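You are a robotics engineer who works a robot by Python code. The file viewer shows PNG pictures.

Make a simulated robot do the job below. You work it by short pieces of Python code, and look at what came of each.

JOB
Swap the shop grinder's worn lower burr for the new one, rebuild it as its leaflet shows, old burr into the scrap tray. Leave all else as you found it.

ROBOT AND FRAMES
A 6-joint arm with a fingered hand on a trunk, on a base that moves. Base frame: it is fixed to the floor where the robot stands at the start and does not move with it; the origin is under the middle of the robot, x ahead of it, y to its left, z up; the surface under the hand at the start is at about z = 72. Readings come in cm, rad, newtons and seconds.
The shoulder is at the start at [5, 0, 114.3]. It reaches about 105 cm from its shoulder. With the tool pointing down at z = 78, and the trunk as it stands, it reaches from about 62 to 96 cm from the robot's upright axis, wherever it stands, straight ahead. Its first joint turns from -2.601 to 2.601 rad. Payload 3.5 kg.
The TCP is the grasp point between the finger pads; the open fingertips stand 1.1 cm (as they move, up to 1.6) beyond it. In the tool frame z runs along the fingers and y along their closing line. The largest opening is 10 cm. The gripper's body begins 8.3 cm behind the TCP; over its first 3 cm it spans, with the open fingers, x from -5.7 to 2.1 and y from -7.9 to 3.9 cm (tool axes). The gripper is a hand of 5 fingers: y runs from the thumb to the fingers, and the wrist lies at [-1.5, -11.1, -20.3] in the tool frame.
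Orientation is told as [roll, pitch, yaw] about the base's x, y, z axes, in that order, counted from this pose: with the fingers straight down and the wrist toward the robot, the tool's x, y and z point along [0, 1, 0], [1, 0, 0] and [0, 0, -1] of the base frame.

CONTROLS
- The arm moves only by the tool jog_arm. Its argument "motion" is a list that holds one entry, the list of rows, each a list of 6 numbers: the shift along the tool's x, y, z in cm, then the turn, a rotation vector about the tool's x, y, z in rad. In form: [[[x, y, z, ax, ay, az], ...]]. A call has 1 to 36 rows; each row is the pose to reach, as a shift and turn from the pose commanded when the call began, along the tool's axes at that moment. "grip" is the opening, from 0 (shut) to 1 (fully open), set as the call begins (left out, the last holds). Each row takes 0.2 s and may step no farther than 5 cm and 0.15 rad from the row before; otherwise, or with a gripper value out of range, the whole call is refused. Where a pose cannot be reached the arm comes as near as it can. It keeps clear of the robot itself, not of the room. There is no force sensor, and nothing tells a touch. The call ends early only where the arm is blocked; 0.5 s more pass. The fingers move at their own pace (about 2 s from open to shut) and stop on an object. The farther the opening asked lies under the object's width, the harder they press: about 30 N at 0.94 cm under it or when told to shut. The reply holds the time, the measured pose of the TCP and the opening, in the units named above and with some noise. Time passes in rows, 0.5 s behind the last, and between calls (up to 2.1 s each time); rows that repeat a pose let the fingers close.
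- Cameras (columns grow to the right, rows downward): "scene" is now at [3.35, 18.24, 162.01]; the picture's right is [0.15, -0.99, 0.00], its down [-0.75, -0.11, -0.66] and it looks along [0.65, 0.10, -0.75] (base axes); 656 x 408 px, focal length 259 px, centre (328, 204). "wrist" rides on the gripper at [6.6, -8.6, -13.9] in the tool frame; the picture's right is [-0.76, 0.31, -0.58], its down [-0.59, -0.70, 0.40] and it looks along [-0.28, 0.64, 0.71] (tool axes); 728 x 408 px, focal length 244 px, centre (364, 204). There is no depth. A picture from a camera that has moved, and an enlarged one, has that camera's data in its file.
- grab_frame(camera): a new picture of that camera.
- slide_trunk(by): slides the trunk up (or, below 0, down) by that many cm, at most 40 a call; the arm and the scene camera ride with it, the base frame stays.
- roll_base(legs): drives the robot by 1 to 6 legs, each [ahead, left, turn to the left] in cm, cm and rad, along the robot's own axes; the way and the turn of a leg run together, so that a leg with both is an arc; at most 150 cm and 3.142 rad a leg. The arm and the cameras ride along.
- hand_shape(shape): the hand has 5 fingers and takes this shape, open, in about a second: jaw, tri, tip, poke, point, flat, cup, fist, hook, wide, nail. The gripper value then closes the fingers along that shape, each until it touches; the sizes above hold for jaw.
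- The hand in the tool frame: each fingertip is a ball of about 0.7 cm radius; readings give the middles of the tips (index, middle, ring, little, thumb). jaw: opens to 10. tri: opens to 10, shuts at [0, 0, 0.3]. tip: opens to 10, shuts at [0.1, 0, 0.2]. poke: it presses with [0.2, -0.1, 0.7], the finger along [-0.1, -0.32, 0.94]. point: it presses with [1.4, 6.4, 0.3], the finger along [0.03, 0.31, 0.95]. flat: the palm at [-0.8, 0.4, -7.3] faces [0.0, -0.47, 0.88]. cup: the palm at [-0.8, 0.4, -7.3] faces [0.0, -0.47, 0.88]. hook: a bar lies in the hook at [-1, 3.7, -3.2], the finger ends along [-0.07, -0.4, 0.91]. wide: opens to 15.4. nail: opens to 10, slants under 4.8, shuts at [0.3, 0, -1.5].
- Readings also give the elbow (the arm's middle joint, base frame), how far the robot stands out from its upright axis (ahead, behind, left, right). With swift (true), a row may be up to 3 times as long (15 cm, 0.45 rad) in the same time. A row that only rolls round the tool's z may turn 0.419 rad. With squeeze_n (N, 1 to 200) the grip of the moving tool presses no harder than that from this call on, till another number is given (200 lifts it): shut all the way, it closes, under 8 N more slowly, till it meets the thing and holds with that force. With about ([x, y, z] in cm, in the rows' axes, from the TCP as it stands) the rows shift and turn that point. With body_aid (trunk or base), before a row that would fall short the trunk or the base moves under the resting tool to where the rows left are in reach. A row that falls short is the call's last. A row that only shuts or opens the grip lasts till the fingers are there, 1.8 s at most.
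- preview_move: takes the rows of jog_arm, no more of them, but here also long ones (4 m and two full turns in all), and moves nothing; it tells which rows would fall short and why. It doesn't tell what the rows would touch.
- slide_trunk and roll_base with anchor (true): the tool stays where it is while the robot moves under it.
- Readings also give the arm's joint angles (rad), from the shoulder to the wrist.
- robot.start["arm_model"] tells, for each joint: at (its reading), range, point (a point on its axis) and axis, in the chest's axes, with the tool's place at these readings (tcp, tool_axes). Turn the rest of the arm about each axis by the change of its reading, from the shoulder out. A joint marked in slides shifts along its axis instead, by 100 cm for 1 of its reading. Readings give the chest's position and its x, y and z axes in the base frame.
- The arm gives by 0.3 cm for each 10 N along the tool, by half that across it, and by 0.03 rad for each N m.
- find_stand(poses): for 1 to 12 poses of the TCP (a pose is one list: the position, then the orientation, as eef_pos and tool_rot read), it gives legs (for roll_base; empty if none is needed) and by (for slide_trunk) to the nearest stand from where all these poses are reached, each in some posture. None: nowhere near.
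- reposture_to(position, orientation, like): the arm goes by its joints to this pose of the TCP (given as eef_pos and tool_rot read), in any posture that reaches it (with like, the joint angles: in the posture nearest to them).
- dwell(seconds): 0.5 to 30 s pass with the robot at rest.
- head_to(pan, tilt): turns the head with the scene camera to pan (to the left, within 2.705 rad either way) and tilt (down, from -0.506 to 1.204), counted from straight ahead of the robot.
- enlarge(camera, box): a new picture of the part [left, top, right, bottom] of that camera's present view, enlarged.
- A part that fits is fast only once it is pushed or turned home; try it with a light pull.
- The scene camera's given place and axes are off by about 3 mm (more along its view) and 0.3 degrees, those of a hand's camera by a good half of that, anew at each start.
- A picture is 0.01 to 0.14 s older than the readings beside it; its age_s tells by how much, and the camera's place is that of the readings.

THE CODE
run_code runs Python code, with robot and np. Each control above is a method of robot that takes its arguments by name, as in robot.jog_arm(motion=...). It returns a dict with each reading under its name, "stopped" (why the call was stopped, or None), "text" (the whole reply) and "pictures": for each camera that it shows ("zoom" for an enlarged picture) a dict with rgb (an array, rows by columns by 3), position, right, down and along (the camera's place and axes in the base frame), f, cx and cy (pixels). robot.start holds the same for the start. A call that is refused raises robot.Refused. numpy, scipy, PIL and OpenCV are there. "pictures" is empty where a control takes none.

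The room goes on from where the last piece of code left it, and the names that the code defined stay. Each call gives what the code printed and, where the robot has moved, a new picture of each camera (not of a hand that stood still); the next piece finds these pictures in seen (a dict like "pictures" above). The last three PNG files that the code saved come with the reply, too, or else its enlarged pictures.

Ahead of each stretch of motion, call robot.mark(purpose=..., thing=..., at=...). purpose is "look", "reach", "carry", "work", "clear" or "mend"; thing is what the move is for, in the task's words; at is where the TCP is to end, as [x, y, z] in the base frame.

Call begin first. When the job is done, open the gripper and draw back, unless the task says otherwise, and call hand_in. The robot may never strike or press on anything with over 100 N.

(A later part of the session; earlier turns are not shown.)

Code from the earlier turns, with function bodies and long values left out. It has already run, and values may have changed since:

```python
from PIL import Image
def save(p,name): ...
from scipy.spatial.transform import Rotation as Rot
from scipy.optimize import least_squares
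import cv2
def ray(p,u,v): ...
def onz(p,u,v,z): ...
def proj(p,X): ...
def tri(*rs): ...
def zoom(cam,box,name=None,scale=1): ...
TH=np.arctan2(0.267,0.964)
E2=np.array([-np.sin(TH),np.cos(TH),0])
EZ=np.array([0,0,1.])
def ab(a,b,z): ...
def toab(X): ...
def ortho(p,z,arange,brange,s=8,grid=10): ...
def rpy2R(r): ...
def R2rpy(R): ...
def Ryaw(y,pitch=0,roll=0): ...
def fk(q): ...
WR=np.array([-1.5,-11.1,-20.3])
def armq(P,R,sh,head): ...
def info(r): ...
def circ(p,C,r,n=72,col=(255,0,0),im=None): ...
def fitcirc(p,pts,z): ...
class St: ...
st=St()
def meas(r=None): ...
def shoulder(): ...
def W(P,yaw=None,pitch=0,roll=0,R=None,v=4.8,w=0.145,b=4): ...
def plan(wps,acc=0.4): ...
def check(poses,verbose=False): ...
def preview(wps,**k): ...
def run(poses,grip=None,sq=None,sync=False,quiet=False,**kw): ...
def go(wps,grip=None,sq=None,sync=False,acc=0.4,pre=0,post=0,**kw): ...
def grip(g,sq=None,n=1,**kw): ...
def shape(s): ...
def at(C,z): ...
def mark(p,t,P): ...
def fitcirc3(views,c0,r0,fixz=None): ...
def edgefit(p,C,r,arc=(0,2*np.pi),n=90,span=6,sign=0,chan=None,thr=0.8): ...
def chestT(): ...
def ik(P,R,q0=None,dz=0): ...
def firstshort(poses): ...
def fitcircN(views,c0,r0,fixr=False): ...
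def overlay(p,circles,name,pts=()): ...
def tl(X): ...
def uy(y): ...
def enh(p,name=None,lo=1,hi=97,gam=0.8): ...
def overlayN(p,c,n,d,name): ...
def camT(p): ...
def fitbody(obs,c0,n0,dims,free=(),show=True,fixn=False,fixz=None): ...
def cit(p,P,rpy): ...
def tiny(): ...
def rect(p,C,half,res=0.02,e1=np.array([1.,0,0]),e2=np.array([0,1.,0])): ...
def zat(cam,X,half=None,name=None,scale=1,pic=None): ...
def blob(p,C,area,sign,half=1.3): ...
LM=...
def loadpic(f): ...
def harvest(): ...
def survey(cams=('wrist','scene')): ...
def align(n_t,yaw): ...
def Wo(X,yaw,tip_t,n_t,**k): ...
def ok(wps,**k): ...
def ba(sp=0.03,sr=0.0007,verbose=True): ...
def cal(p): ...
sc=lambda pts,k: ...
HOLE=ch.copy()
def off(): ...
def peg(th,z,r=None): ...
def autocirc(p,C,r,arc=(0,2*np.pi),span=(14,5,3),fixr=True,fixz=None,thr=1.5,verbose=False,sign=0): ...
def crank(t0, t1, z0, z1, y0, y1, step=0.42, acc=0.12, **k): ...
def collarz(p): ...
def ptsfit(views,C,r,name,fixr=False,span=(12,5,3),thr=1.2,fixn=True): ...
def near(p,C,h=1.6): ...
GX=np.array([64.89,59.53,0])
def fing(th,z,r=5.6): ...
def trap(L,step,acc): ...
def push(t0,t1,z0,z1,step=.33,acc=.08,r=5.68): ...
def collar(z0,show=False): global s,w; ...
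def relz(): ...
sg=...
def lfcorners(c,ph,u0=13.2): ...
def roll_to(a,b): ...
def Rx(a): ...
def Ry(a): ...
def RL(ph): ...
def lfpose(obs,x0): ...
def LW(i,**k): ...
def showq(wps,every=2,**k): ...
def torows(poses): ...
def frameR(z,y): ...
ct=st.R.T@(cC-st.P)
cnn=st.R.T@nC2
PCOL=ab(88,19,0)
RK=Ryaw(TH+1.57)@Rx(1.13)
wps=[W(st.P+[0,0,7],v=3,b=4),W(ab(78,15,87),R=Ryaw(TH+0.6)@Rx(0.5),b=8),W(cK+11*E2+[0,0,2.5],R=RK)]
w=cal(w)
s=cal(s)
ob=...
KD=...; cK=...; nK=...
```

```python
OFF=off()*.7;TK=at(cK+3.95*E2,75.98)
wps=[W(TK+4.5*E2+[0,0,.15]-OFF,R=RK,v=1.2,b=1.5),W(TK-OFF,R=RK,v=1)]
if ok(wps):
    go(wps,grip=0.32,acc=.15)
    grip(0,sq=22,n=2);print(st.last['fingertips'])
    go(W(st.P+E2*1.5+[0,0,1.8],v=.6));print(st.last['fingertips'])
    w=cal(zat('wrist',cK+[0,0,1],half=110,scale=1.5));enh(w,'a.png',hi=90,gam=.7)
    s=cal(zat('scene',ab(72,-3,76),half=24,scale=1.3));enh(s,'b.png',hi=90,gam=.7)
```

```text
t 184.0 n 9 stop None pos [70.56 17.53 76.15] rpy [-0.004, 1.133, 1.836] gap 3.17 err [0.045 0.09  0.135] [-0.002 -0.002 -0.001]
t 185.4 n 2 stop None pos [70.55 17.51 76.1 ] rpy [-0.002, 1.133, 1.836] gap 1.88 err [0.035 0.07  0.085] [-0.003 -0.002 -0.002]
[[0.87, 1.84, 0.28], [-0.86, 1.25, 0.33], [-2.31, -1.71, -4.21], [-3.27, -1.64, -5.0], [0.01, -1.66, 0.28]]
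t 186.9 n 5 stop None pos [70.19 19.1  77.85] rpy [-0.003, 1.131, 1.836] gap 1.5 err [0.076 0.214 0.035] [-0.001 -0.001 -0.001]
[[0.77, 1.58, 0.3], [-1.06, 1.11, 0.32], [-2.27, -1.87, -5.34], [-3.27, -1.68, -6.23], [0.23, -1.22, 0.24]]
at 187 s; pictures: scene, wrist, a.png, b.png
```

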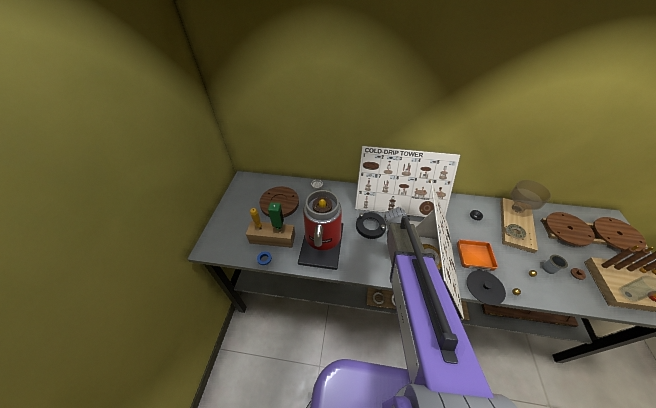

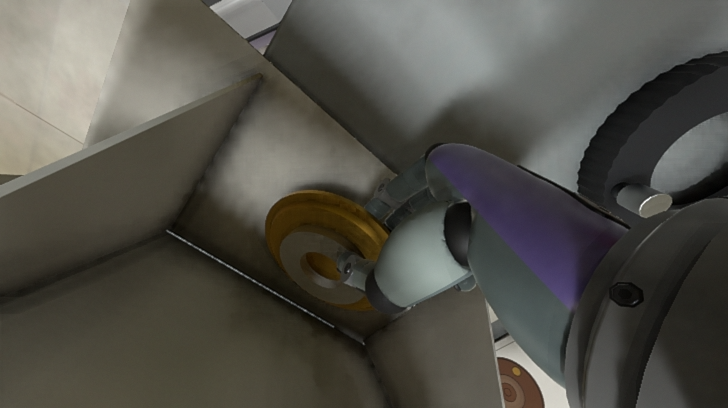

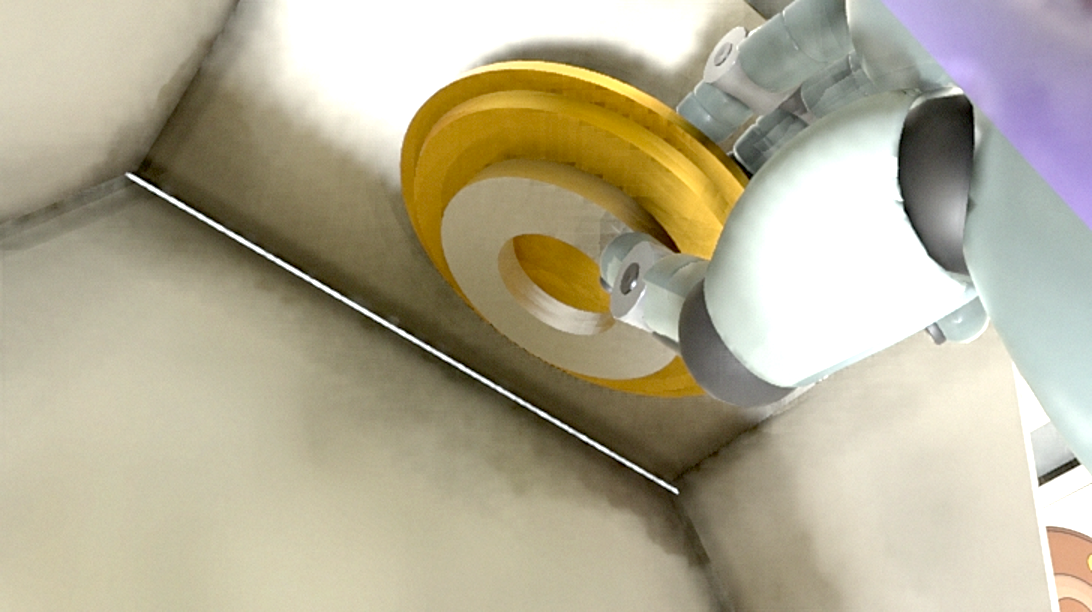

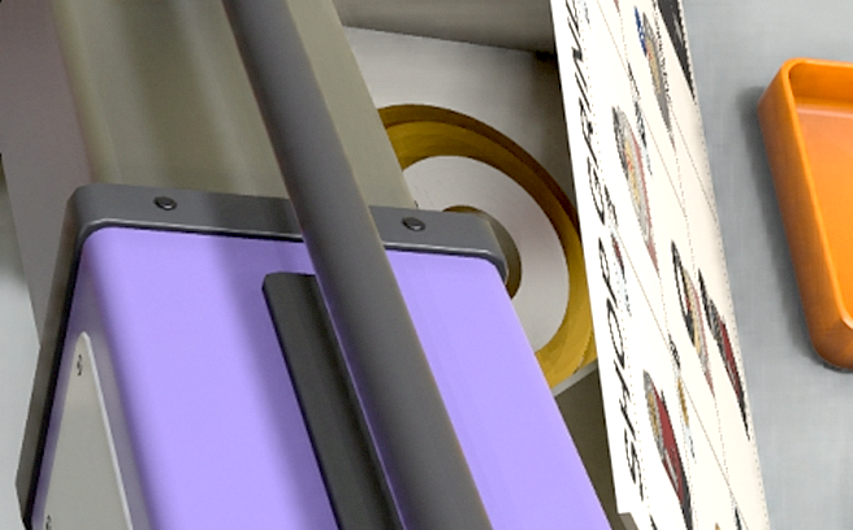

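```python
def RA(ph,al): return Ryaw(TH+ph)@Rx(al)
mark('mend','upper carrier',ab(75.6,13.2,83))
wps=[W(ab(72.6,6,79.9),R=RA(1.57,1.05),v=2,b=2),W(ab(73.5,12,82.5),R=RA(1.5,0.6),v=2,w=.11,b=3),W(ab(75.5,16,83.3),R=RA(0.9,0.2),v=2,w=.12,b=5),W(ab(75.6,13.4,83.3),R=RA(-0.7,0),w=.13)]
if ok(wps,acc=.2):
    go(wps,acc=.2);print(st.last['fingertips'])
    w=cal(zat('wrist',st.P-[0,0,4],half=110,scale=1.5));enh(w,'a.png',hi=90,gam=.7)
    s=cal(zat('scene',st.P-[0,0,4],half=30,scale=1.3));enh(s,'b.png',hi=90,gam=.7)
```

```text
t 193.5 n 30 stop None pos [69.27 33.04 83.15] rpy [-0.004, 0.001, -0.431] gap 0.96 err [-0.01  -0.053 -0.15 ] [-0.003  0.003 -0.001]
[[0.89, 1.41, 0.29], [-1.23, 0.8, 0.39], [-2.27, -1.87, -5.34], [-3.27, -1.68, -6.23], [0.07, -0.7, 0.12]]
at 193 s; pictures: scene, wrist, a.png, b.png
```

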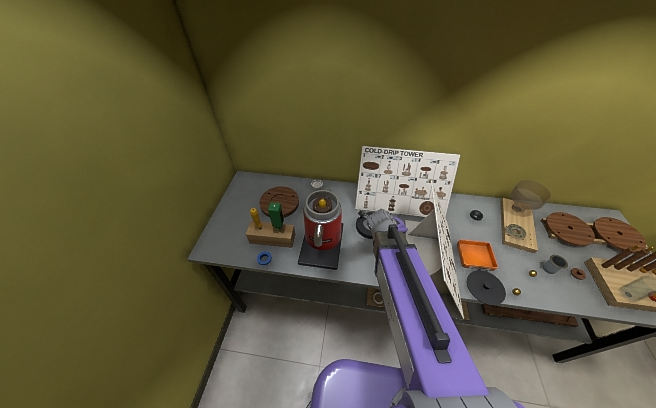

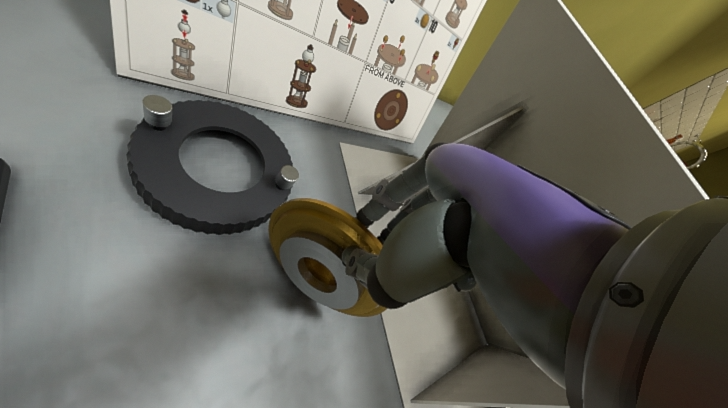

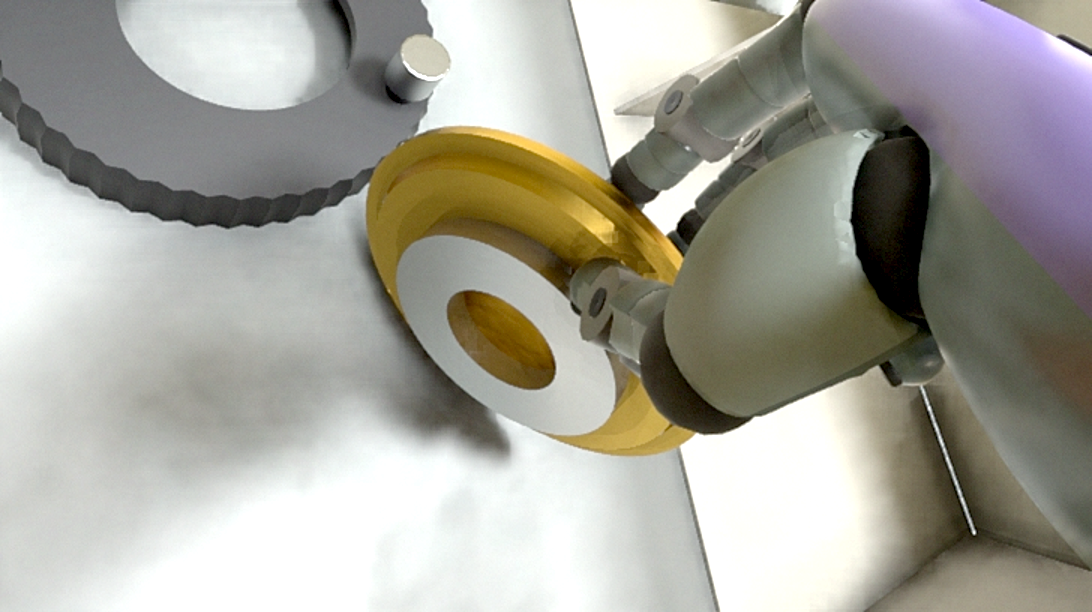

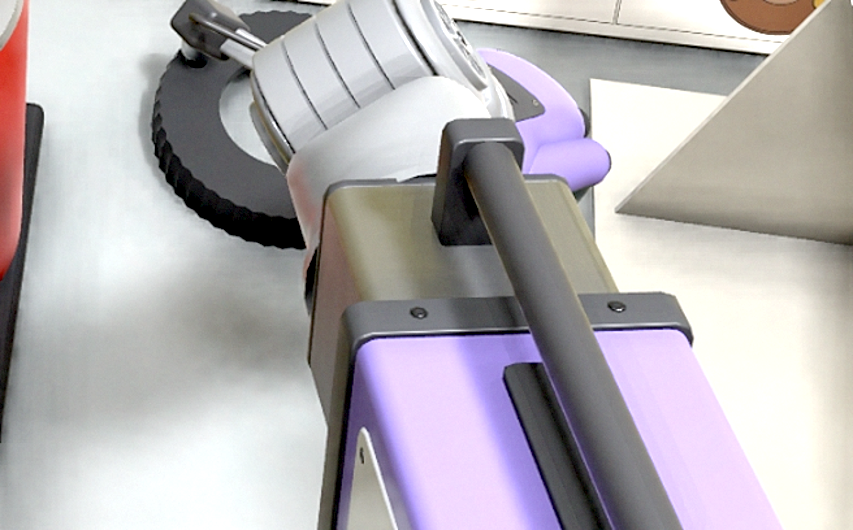

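```python
def fitbodyR(obs,c0,R0_,dims):
    """general orientation: axis = R0_ z, small tilt; dims: name->(offset along -axis, radius)"""
    def un(x): return x[:3],(Rot.from_rotvec(R0_@[x[3],x[4],0]).as_matrix()@R0_)[:,2]
    def res(x):
        c,n=un(x);o=[]
        for p,k,pts in obs:
            C=c-n*dims[k][0]
            for u,v in pts:
                O,dd=ray(p,u,v);X=O+dd*((C-O)@n)/(dd@n);rr=np.linalg.norm(X-C);e=(X-C)/rr
                m=np.cross(dd,np.cross(n,e));m/=np.linalg.norm(m);o.append((rr-dims[k][1])*abs(m@e))
        return o
    s_=least_squares(res,[*c0,0,0]);print('res',np.abs(s_.fun).mean(),np.abs(s_.fun).max());return un(s_.x)
ob=[(w,'b',[(397,280),(410,247),(445,235),(510,255),(555,288),(615,395),(600,428),(565,435),(490,405),(425,345)]),(w,'h',[(447,310),(455,293),(475,290),(520,312),(555,360),(550,384),(527,389),(480,365)]),(w,'p',[(366,215),(378,165),(410,140),(460,133),(540,158),(600,195),(380,275),(600,452),(650,454),(690,437)])]
Rn=np.array([st.R[:,0],st.R[:,2],-st.R[:,1]]).T
cK,nK=fitbodyR(ob,st.P-[0,0,4.6],Rn,dict(p=(0,6.19),b=(-1.33,3.81),h=(-1.3,1.83)))
dn=-EZ+nK*nK[2];dn/=np.linalg.norm(dn);low=cK+6.19*dn
print('centre',toab(cK),'n',toab(nK),'tool',st.R.T@(cK-meas()[0]),st.R.T@nK,'lowest',toab(low))
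```

```text
res 0.03808350101133744 0.08634379975760098
centre [75.53  13.502 78.208] n [-0.576  0.815  0.069] tool [ 0.086 -0.132  4.942] [ 0.252 -0.965 -0.069] lowest [75.282 13.854 72.033]
at 193 s; pictures: none, as the robot has not moved
```

```python
nh=nK*[1,1,0];nh/=np.linalg.norm(nh);axk=np.cross(EZ,nh);E=low.copy();P0=st.P.copy();R0k=st.R.copy()
def rotabout(X,C,ax,a): return C+Rot.from_rotvec(ax*a).apply(X-C)
g1_=np.radians(66);Eb=rotabout(cK+1.33*nK+3.81*dn,E,axk,g1_);print(toab(Eb))
def lay(g):
    P=rotabout(P0,E,axk,min(g,g1_))
    if g>g1_: P=rotabout(P,Eb,axk,g-g1_)
    return P,Rot.from_rotvec(axk*g*50/79).as_matrix()@R0k
ps=[lay(np.radians(79)*u) for u in trap(np.radians(79),.11,.03)]
P,R=ps[-1];print(len(ps),toab(P),'wrist',toab(P+R@WR),'thumb base',toab(P+R@[-1,-7.9,-8.3]),'cam',toab(P+R@[6.6,-8.6,-13.9]),'little',toab(P+R@[-5.8,-2,-6]))
t_=robot.preview_move(motion=[torows(ps)])['text'];print(t_[:200])
if 'every row' in t_:
    run(ps);print(st.last['fingertips'])
    w=cal(zat('wrist',st.P-4*nh,half=110,scale=1.5));enh(w,'a.png',hi=90,gam=.7)
```

```text
[73.709 16.08  71.976]
17 [68.912 22.867 75.339] wrist [52.619 38.549 80.451] thumb base [60.08  30.228 75.013] cam [62.502 39.237 76.621] little [61.091 23.337 78.837]
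every row is in reach
fingertips at the last pose, as now bent (base frame): [[61.8, 40.8, 76.0], [60.3, 39.0, 75.9], [54.7, 41.5, 77.8], [53.9, 41.1, 78.6], [59.9, 40.6, 74.7]]
t 197.3 n 17 stop None pos [60.11 40.66 75.47] rpy [-0.297, -0.852, -0.297] gap 0.21 err [-0.198  0.229  0.131] [-0.008 -0.016 -0.001]
[[0.89, 0.96, 0.26], [-0.74, 0.78, 0.3], [-2.27, -1.87, -5.34], [-3.27, -1.68, -6.23], [0.07, -1.15, 0.34]]
at 197 s; pictures: scene, wrist, a.png
```

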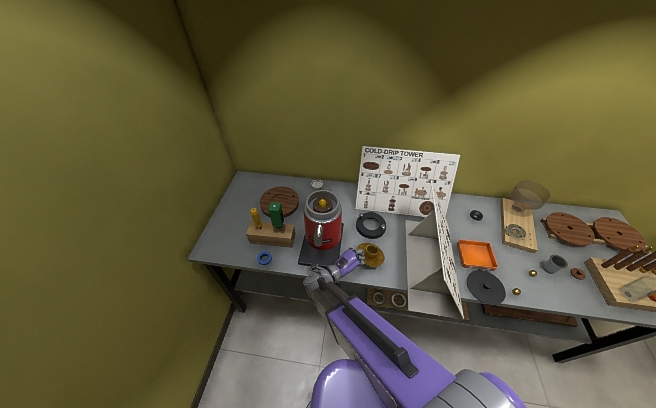

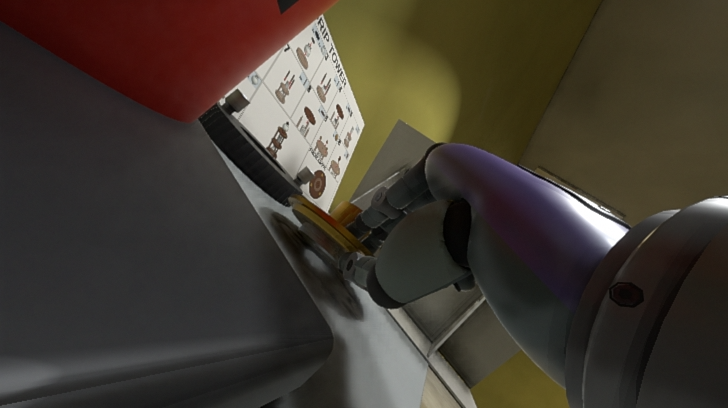

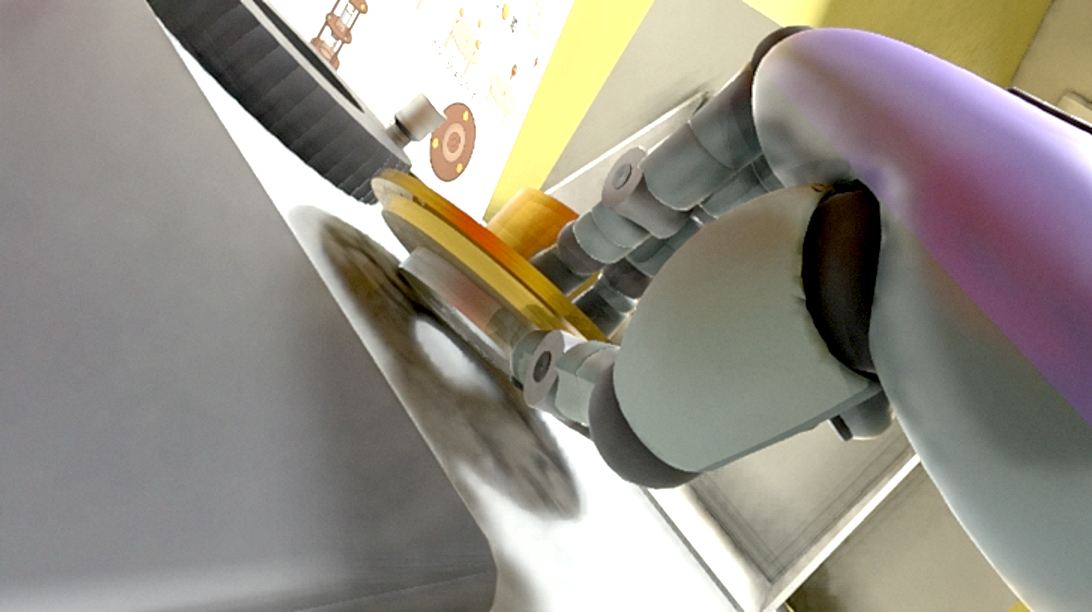

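```python
mark('clear','upper carrier',st.P+4*nh)
dW=ab(-0.72,0.69,0)
grip(0.17)
go([W(st.P+1.2*dW+[0,0,-.4],v=.4,b=.5),W(st.P+3.6*dW+[0,0,-.3],v=.7)],acc=.1)
s=cal(zat('scene',ab(74,19,74),half=30,scale=1.5));enh(s,'b.png',hi=95,gam=.8)
```

```text
t 198.9 n 1 stop None pos [60.33 40.49 75.17] rpy [-0.292, -0.839, -0.3] gap 1.88 err [ 0.022  0.059 -0.169] [-0.001 -0.004 -0.   ]
t 200.9 n 8 stop None pos [57.1  42.08 74.96] rpy [-0.291, -0.837, -0.301] gap 1.61 err [-0.047 -0.053 -0.079] [ 0.001 -0.003 -0.   ]
at 201 s; pictures: scene, wrist, b.png
```

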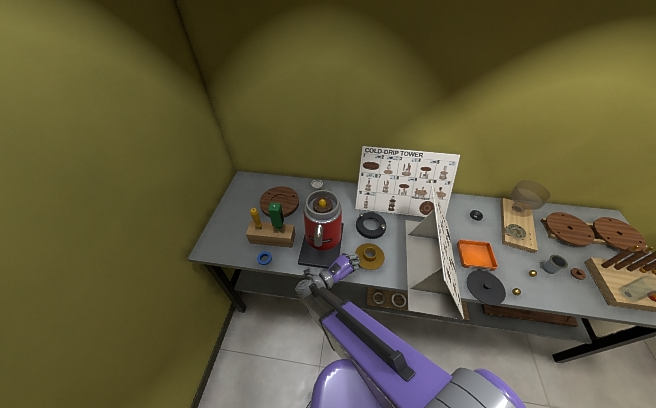

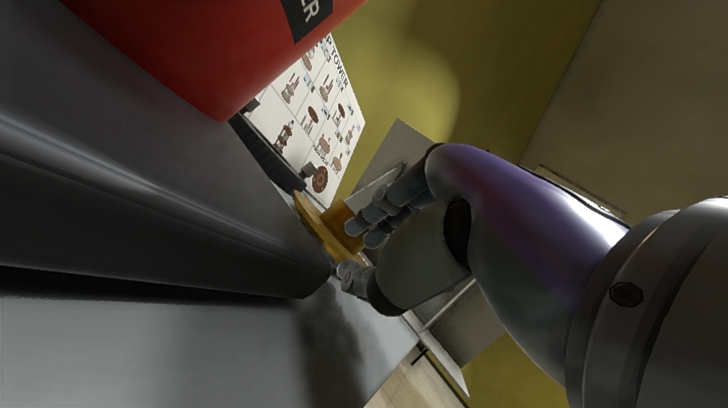

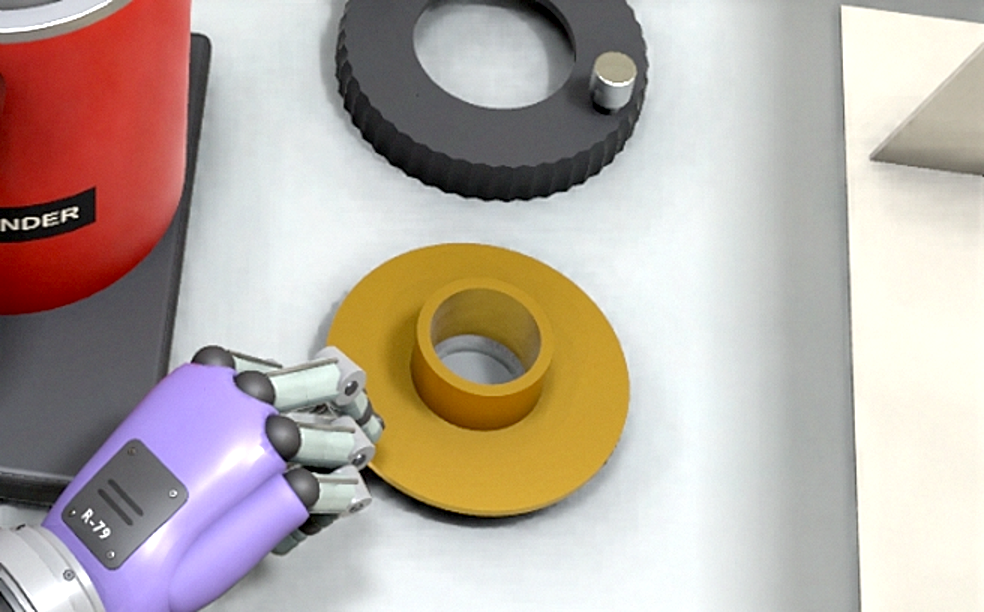

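```python
AZ=np.arctan2(*(GX-shoulder())[1::-1]);print(AZ)
mark('reach','cap nut',at(GX,95.3))
wps=[W(st.P+ab(-.5,-1.5,5),R=Ryaw(-0.35)@Rx(-0.7),v=3,b=3),W(ab(70,22,92),R=Ryaw(-0.45)@Rx(-0.15),b=6),W(ab(75,28,102),-0.8,b=6),W(at(GX,101),AZ-2.05)]
if ok(wps):
    go(wps,grip=0.46);survey()
    w=cal(zat('wrist',at(GX,94),half=85,scale=1.8));enh(w,'a.png',hi=99,gam=.8)
    s=cal(zat('scene',at(GX,94),half=20,scale=1.5));enh(s,'b.png',hi=99,gam=.8)
else: showq(wps)
```

```text
0.7209993746653984
rows 15 L 46.9..73.1 bend 1.08..1.94 el -0.72..0.02
would fall short: row 5, 6, 7 (row 5: joint 3 at its end (1 is at the shoulder); short by 1.1 cm and 0.052 rad; another posture of the arm reaches the last pose; with body_aid the robot looks for a place from which the rows are in reach)
1 [66.3 25.2 75.5] wrist [49.7 40.5 81. ] [ 0.12 -1.53 -1.49  2.11]
3 [65.9 24.1 79.1] wrist [47.9 36.4 87. ] [ 0.05 -1.55 -1.28  2.19]
5 [67.5 23.1 84.9] wrist [51.5 33.7 97.9] [-0.   -1.29 -1.1   1.93]
7 [69.8 22.6 91.2] wrist [ 57.6  31.6 108.7] [-0.   -0.89 -1.14  1.53]
9 [73.3 26.  98.5] wrist [ 65.   35.  118.2] [ 0.06 -0.69 -1.45  1.49]
11 [ 76.   31.5 101.7] wrist [ 70.8  41.5 122. ] [ 0.14 -0.64 -1.7   1.7 ]
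13 [ 77.7  37.6 101.2] wrist [ 75.4  48.6 121.5] [ 0.22 -0.58 -1.87  1.98]
15 [ 78.4  40.  101. ] wrist [ 77.2  51.2 121.3] [ 0.25 -0.55 -1.94  2.09]
at 201 s; pictures: scene, wrist, t.png
```

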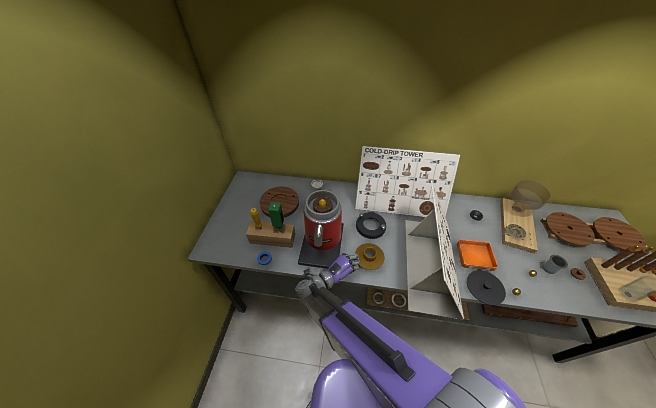

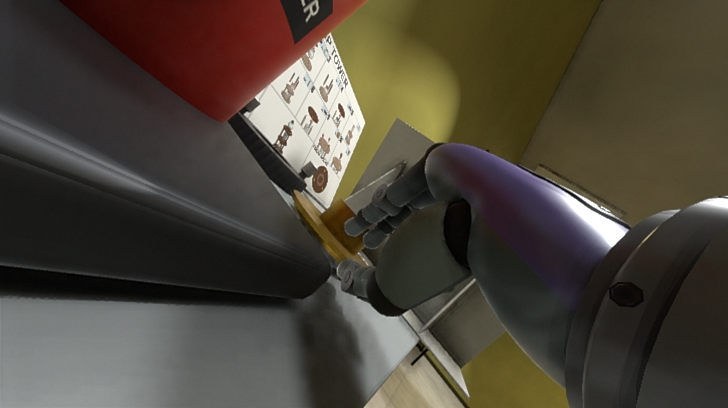

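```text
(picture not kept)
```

```python
HAND=[('cam',(6.6,-8.6,-13.9),2.3),('brk',(3,-9,-16.5),1.5),('wrist',(-1.5,-11.1,-20.3),5),('flange',(-1.5,-7,-14.8),3.8),('palm',(-1.5,-1.5,-9.5),3.6),('thMCP',(-.3,-4.3,-5.3),1.5),('knuck',(0.3,3,-8.5),1.6),('little',(-4.5,1,-6),1.5),('tips',(0,0,-.5),1.6)]
def dcyl(X,C,r,z1,z0=72):
    dr=np.linalg.norm(X[:2]-C[:2])-r;dz=max(X[2]-z1,z0-X[2]);return np.hypot(max(dr,0),max(dz,0))+min(max(dr,dz),0)
def dbox(X,lo,hi):
    q=toab(X);d=np.maximum(np.array(lo)-q,q-np.array(hi));return np.linalg.norm(np.maximum(d,0))+min(d.max(),0)
def dseg(X,A,B): t=np.clip((X-A)@(B-A)/((B-A)@(B-A)),0,1);return np.linalg.norm(X-A-t*(B-A))
def dleaf(X,o,ph):
    q=toab(X)-[o[0],o[1],72.2];u=q[0]*np.cos(ph)+q[1]*np.sin(ph);v=-q[0]*np.sin(ph)+q[1]*np.cos(ph);h=q[2]
    s_=np.clip(u*.49+h*.872,0,30.2);d1=np.linalg.norm([u-s_*.49,h-s_*.872,max(abs(v)-21.1,0)])-.3
    t=np.clip(((u-17.5)*-.5+h*.866),0,18);d2=np.linalg.norm([u-17.5+.5*t,h-.866*t,abs(abs(v)-12.6)])
    return min(d1,d2)
LEAF={'front':((72.3,-15.3),1.535),'rear':((97,6.7),0.01)}
OB={'body':lambda X:dcyl(X,GX,7.7,93.6),'plate':lambda X:dbox(X,(63.5,32,72),(87,48.7,73.7)),'spout':lambda X:min(dseg(X,ab(71,40.3,91),ab(66.5,40.3,88)),dseg(X,ab(66.5,40.3,88),ab(65.8,40.3,82)))-1.4,
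    'block':lambda X:dbox(X,(70.3,52.3,72),(78.5,71,79.3)),'green':lambda X:dbox(X,(72.3,55.9,80),(77.2,60,94.7)),'yellow':lambda X:dcyl(X,LM['y'][0],1.5,91.7),
    'leafF':lambda X:dleaf(X,*LEAF['front']),'leafR':lambda X:dleaf(X,*LEAF['rear']),'hopper':lambda X:dcyl(X,HOLE,6.9,88,78),'wall':lambda X:115.5-toab(X)[0],
    'table':lambda X:dbox(X,(59.4,-150,69),(115,95,72.2)),'cup':lambda X:dcyl(X,ab(77.5,-53,0),3.3,80),'flask':lambda X:dcyl(X,ab(97,35,0),4,84)}
def clear(poses,skip=(),extra=(),top=3):
    sh=shoulder();best={}
    for i,(P,R) in enumerate(poses):
        pts=[(n_,P+R@np.array(v,float),r) for n_,v,r in HAND+list(extra)];wv=P+R@WR
        pts+=[('arm',wv+(sh-wv)*t,5+2.5*(t>.25)) for t in (.1,.2,.3,.45,.6)]
        for n_,X,r in pts:
            for k,f in OB.items():
                if (n_,k) in skip or k in skip: continue
                d=f(X)-r
                if d<best.get((n_,k),(99,))[0]: best[(n_,k)]=(d,i+1)
    b=sorted(best.items(),key=lambda kv:kv[1][0])[:top];print('clear:',[(k,round(float(v[0]),1),v[1]) for k,v in b]);return b[0][1][0]
def okc(wps,skip=(),extra=(),mn=0.3,**k):
    c=clear(plan(wps,**k),skip,extra);return ok(wps,**k) and c>mn
wps=[W(st.P+ab(.3,-1.2,5),R=Ryaw(-0.45)@Rx(-0.7),v=3,b=3),W(ab(72,21,91),R=Ryaw(-0.6)@Rx(-0.12),b=6),W(ab(76,27,102),-0.9,b=6),W(at(GX,101),AZ-2.05)]
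if okc(wps):
    go(wps,grip=0.46);survey()
    w=cal(zat('wrist',at(GX,94),half=85,scale=1.8));enh(w,'a.png',hi=99,gam=.8)
    s=cal(zat('scene',at(GX,94),half=20,scale=1.5));enh(s,'b.png',hi=99,gam=.8)
```

```text
clear: [(('cam', 'spout'), 1.8, 4), (('tips', 'table'), 2.1, 1), (('thMCP', 'table'), 2.3, 1)]
t 204.2 n 14 stop None pos [ 64.84  59.59 100.96] rpy [-0.004, -0.002, -1.327] gap 4.81 err [-0.05  0.06 -0.04] [-0.003  0.003  0.002]
at 204 s; pictures: scene, wrist, t.png, a.png, b.png
```

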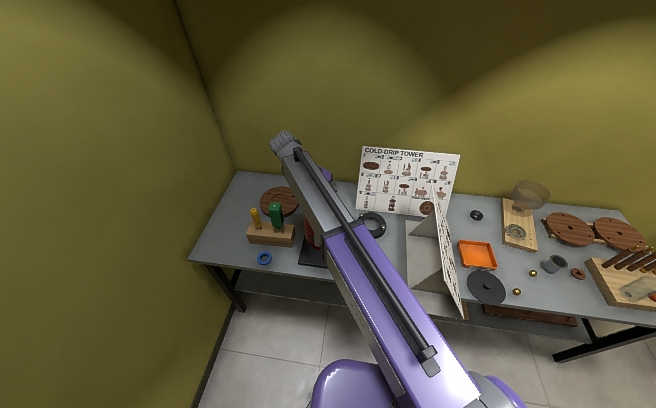

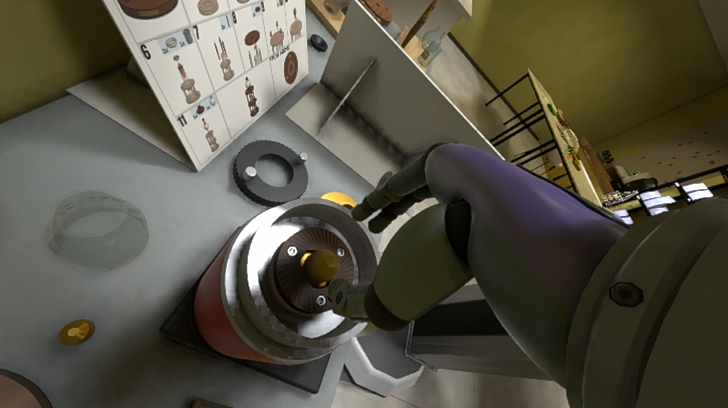

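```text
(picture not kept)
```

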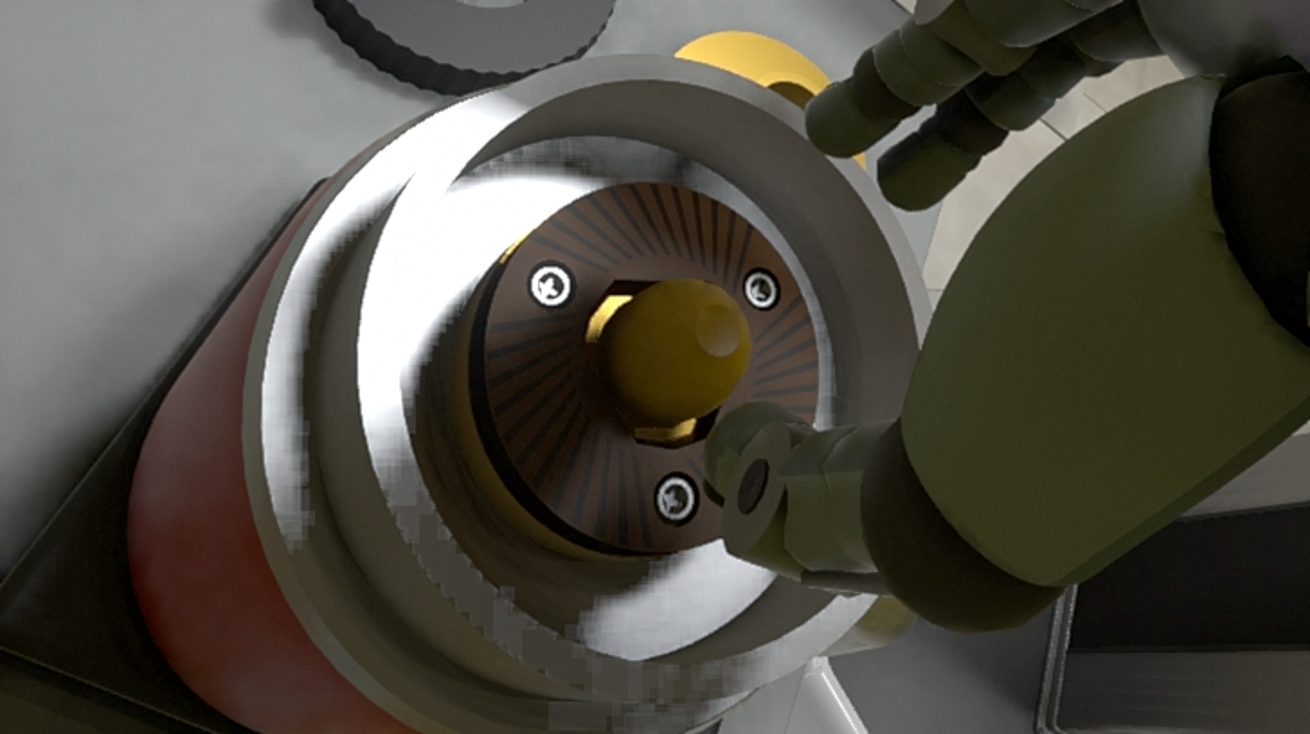

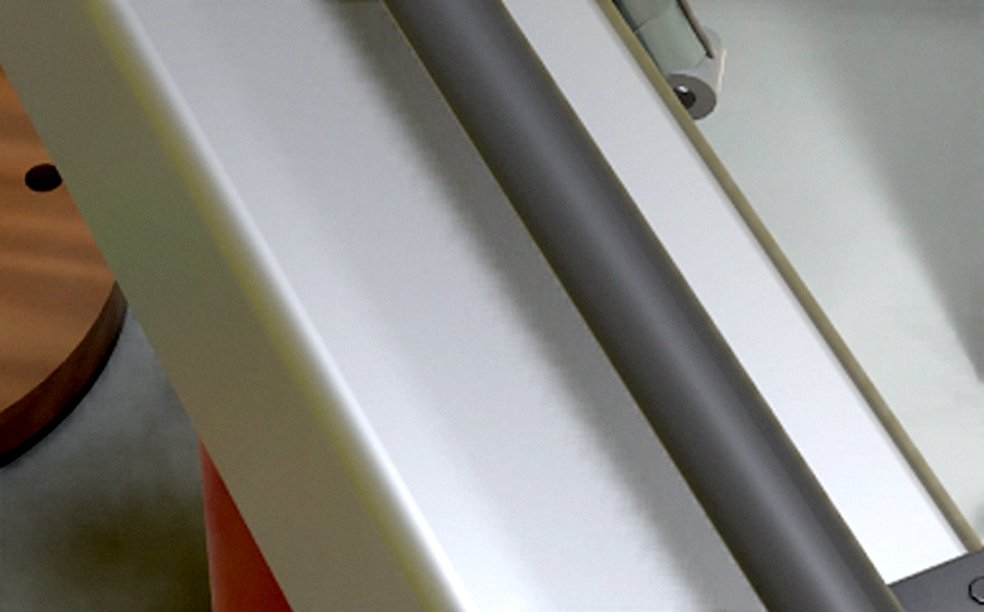

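```python
ba(verbose=False);w=cal(w);sg=cal(sg);wN0=w
SC=[]
for a,b in [((550,285),(622,251)),((762,289),(685,436)),((675,498),(441,404))]:
    X,e=tri(ray(w,*a),ray(sg,*b));SC.append(X);print(X,e)
SC=np.array(SC);print('mean',SC.mean(0),np.linalg.norm(SC-SC.mean(0),axis=1),np.arctan2(*(SC-SC.mean(0))[:,1::-1].T))
print('nut top',tri(ray(w,718,330),ray(sg,565,293)))
print(fitbody([(w,'o',[(484,350),(510,260),(580,198),(650,183),(730,203),(790,270),(818,360),(520,480),(590,540),(660,552)]),(sg,'o',[(389,385),(420,300),(500,238),(610,213),(720,243),(776,335),(750,430),(670,495),(550,520),(440,485)])],at(GX,94),(0,0),dict(o=(0,3.8)),free=[('o',1)],fixn=True)[0])
print(fitbody([(w,'o',[(358,350),(400,195),(500,90),(640,54),(760,88),(870,200),(400,540),(520,670)]),(sg,'o',[(246,365),(300,225),(430,115),(600,76),(770,115),(880,220),(893,330),(820,470),(680,560),(530,586),(380,555),(275,460)]),(w,'i',[(520,122),(630,81),(740,108),(820,180),(402,380),(450,540),(600,655),(720,628)]),(sg,'i',[(277,360),(330,230),(450,133),(600,99),(750,135),(850,230),(860,335),(790,455),(660,538),(530,560),(400,530)])],at(GX,96),(0,0),dict(o=(0,6.1),i=(0,5.5)),free=[('o',1),('i',1)],fixn=True)[0])
print('nut width',np.linalg.norm(onz(sg,505,355,95)-onz(sg,657,345,95)))
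tiny()
```

```text
[67.59  60.288 94.552] [0.04944063295277647, 0.04944063295278561]
[64.174 56.792 94.566] [0.04899304415745699, 0.048993044157462126]
[62.903 61.491 94.574] [0.05067357215924062, 0.05067357215924272]
mean [64.889 59.524 94.564] [2.807 2.824 2.795] [ 0.276 -1.827  2.361]
nut top (array([64.879, 59.53 , 96.76 ]), [0.05133121905271278, 0.05133121905271947])
c [64.884 59.52  94.551] n [-0.  0.  1.] {'o': [0.0, 3.75]} res 0.041 0.094
[64.884 59.52  94.551]
c [65.003 59.583 95.723] n [-0. -0.  1.] {'o': [0.0, 6.16], 'i': [0.0, 5.51]} res 0.072 0.275
[65.003 59.583 95.723]
nut width 2.9241632554613197
at 204 s; pictures: t.png
```

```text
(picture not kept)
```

```python
GX=np.array([64.885,59.525,0]);OFF=off()*.8
def roll(dyaw,step=.4,acc=.15,grip=None,sq=None,quiet=False):
    """pure roll; dyaw>0 is anticlockwise from above for a hand that points down"""
    us=trap(abs(dyaw),step,acc);kw={}
    if grip is not None: kw['grip']=float(grip)
    if sq is not None: kw['squeeze_n']=sq
    r=robot.jog_arm(motion=[[[0,0,0,0,0,float(-dyaw*u)] for u in us]],**kw);st.last=r
    st.R=st.R@Rot.from_rotvec([0,0,-dyaw]).as_matrix();P,R=meas()
    if not quiet or r['stopped']: print('t',r['t'],'n',len(us),'stop',r['stopped'],'pos',P,'rpy',r['tool_rot'],'gap',r['finger_gap'],'err',P-st.P,Rot.from_matrix(R@st.R.T).as_rotvec(),r['fingertips'][:2]+r['fingertips'][4:])
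    return r
go(W(at(GX,95.68)-OFF,v=1.8))
grip(0,sq=14,n=2);print(st.last['fingertips'])
w0=cal(zat('wrist',at(GX,95),half=70,scale=1.2));enh(w0,'a.png',hi=97,gam=.7)
mark('work','cap nut',st.P)
roll(0.5,step=.15,acc=.06)
w=cal(zat('wrist',at(GX,95),half=70,scale=1.2));enh(w,'b.png',hi=97,gam=.7)
im=np.array(Image.open('b.png'))
for X in SC:
    u,v=proj(w,X);cv2.drawMarker(im,(int(u),int(v)),(0,255,0),cv2.MARKER_CROSS,14,1)
Image.fromarray(im).save('b.png')
```

```text
t 205.5 n 4 stop None pos [64.92 59.64 95.74] rpy [-0.002, -0.001, -1.327] gap 4.92 err [-0.005  0.163  0.028] [-0.001  0.002  0.002]
t 206.5 n 2 stop None pos [64.8  59.75 95.63] rpy [-0.002, -0.002, -1.326] gap 2.92 err [-0.125  0.273 -0.082] [-0.002  0.001  0.003]
[[0.7, 1.86, 0.28], [-0.96, 1.73, 0.18], [-2.32, -1.87, -4.96], [-3.08, -1.91, -5.96], [0.09, -1.76, 0.05]]
t 208.1 n 6 stop None pos [64.65 59.57 95.8 ] rpy [-0.002, 0.001, -0.834] gap 2.4 err [-0.275  0.093  0.088] [-0.001  0.002 -0.005] [[0.7, 1.86, 0.28], [-1.07, 1.59, 0.29], [0.45, -1.46, 0.11]]
at 208 s; pictures: scene, wrist, a.png, b.png
```

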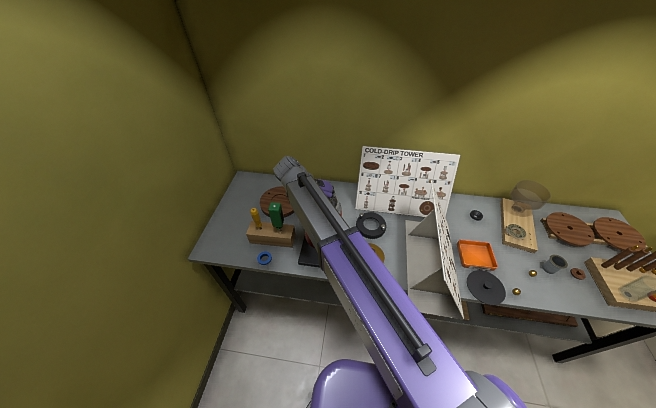

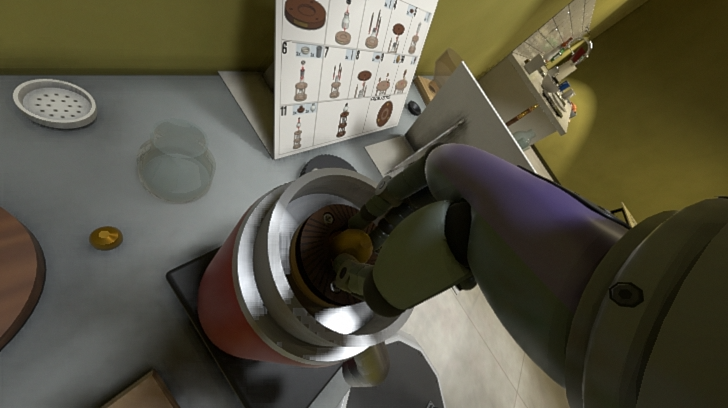

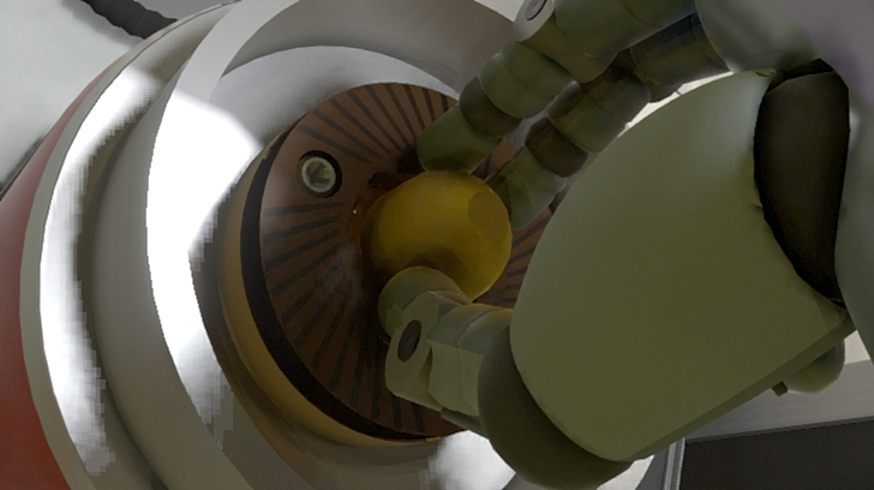

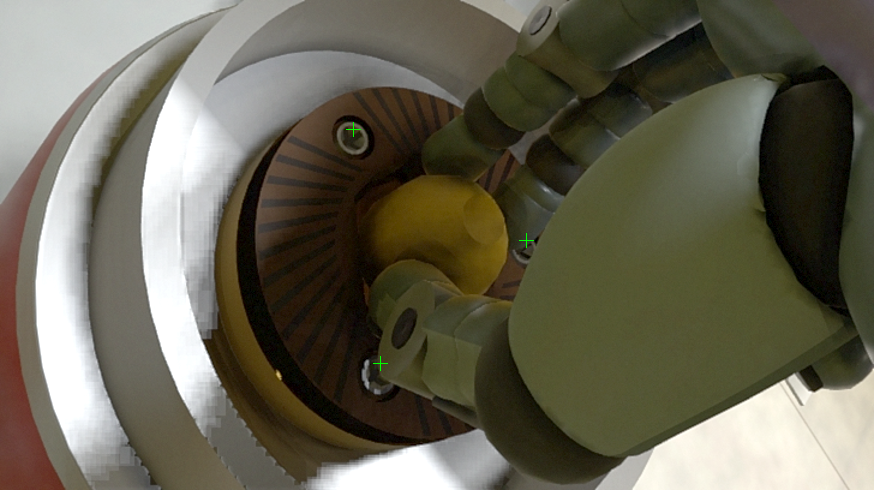

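```python
print(robot.preview_move(motion=[[[0,0,0,0,0,-a] for a in np.arange(.4,4.01,.1)[:36]]])['text'][:160])
roll(3.65,step=.38)
w=cal(zat('wrist',at(GX,95),half=60,scale=1.4));enh(w,'a.png',hi=97,gam=.7)
s=cal(zat('scene',at(GX,95),half=20,scale=1.4));enh(s,'b.png',hi=97,gam=.7)
```

```text
every row is in reach
fingertips at the last pose, as now bent (base frame): [[62.9, 58.9, 95.3], [63.4, 60.6, 95.3], [66.9, 61.7, 101.2], [66.8, 62.6, 101.9], 
t 211.1 n 13 stop None pos [64.67 59.58 95.81] rpy [-0.003, -0.003, 2.816] gap 1.47 err [-0.255  0.103  0.098] [ 0.004  0.002 -0.005] [[0.88, 1.43, 0.3], [-0.91, 1.12, 0.2], [1.61, -0.12, -0.19]]
at 211 s; pictures: scene, wrist, a.png, b.png
```

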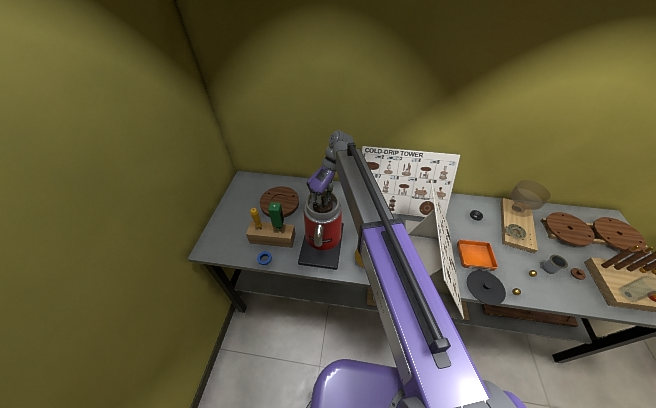

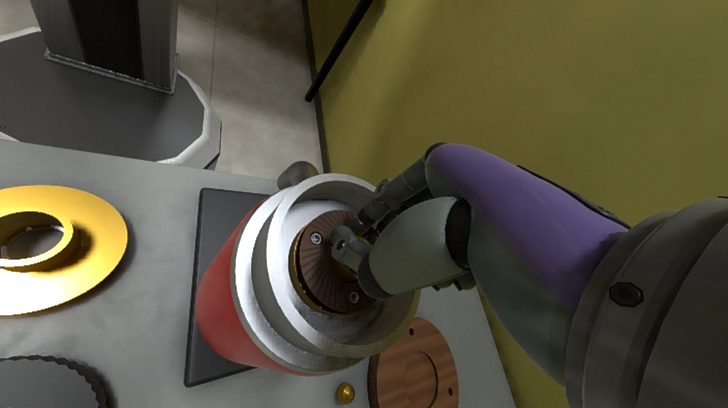

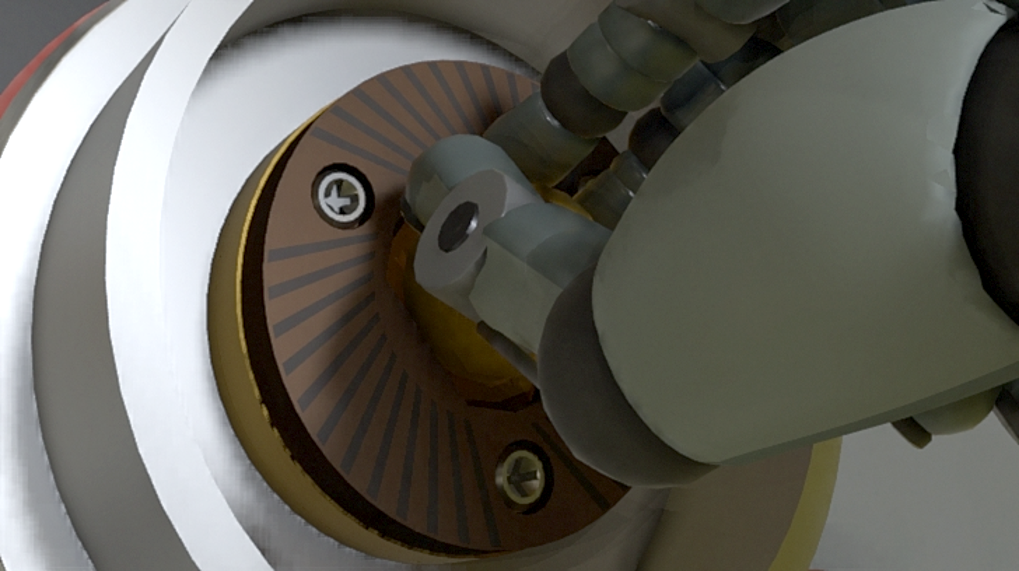

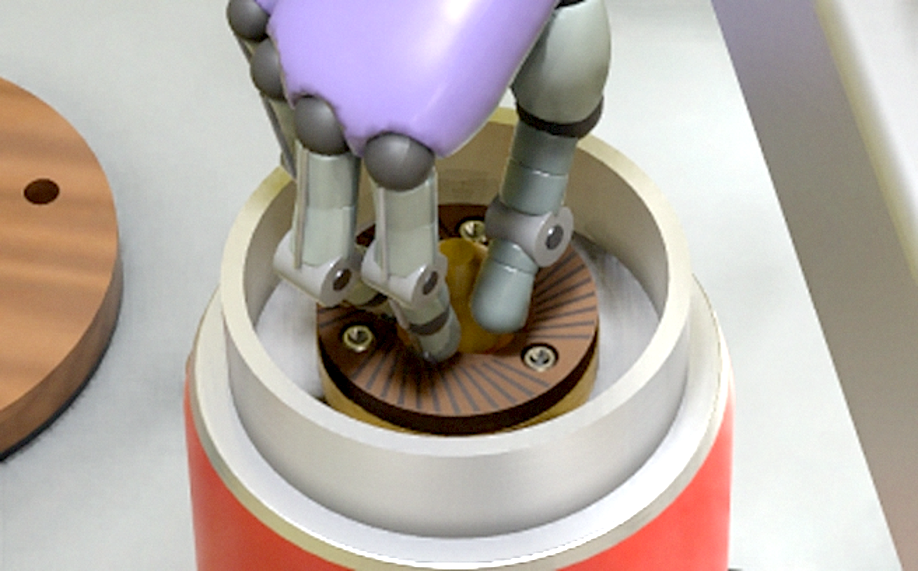

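```python
grip(0.46);print(st.last['fingertips'])
w=cal(zat('wrist',at(GX,95.5),half=50,scale=1.4));enh(w,'a.png',hi=97,gam=.7)
s=cal(zat('scene',at(GX,95),half=20,scale=1.4));enh(s,'b.png',hi=97,gam=.7)
print(proj(w,at(GX,96.76)),proj(w,at(GX,97.06)),proj(w,SC),proj(s,at(GX,96.76)),proj(s,SC))
```

```text
t 213.3 n 1 stop None pos [64.96 59.51 95.6 ] rpy [0.0, 0.001, 2.822] gap 4.51 err [ 0.035  0.033 -0.112] [-0.    -0.001  0.001]
[[0.88, 2.96, 0.39], [-0.88, 2.81, 0.31], [-2.44, -1.69, -4.13], [-3.28, -1.71, -4.99], [-0.2, -3.39, 0.3]]
[566.801 240.688] [581.752 233.385] [[501.    517.518]
 [283.579 178.183]
 [598.084 189.787]] [454.686 251.55 ] [[472.547 229.704]
 [539.178 357.872]
 [356.4   335.455]]
at 213 s; pictures: scene, wrist, a.png, b.png
```

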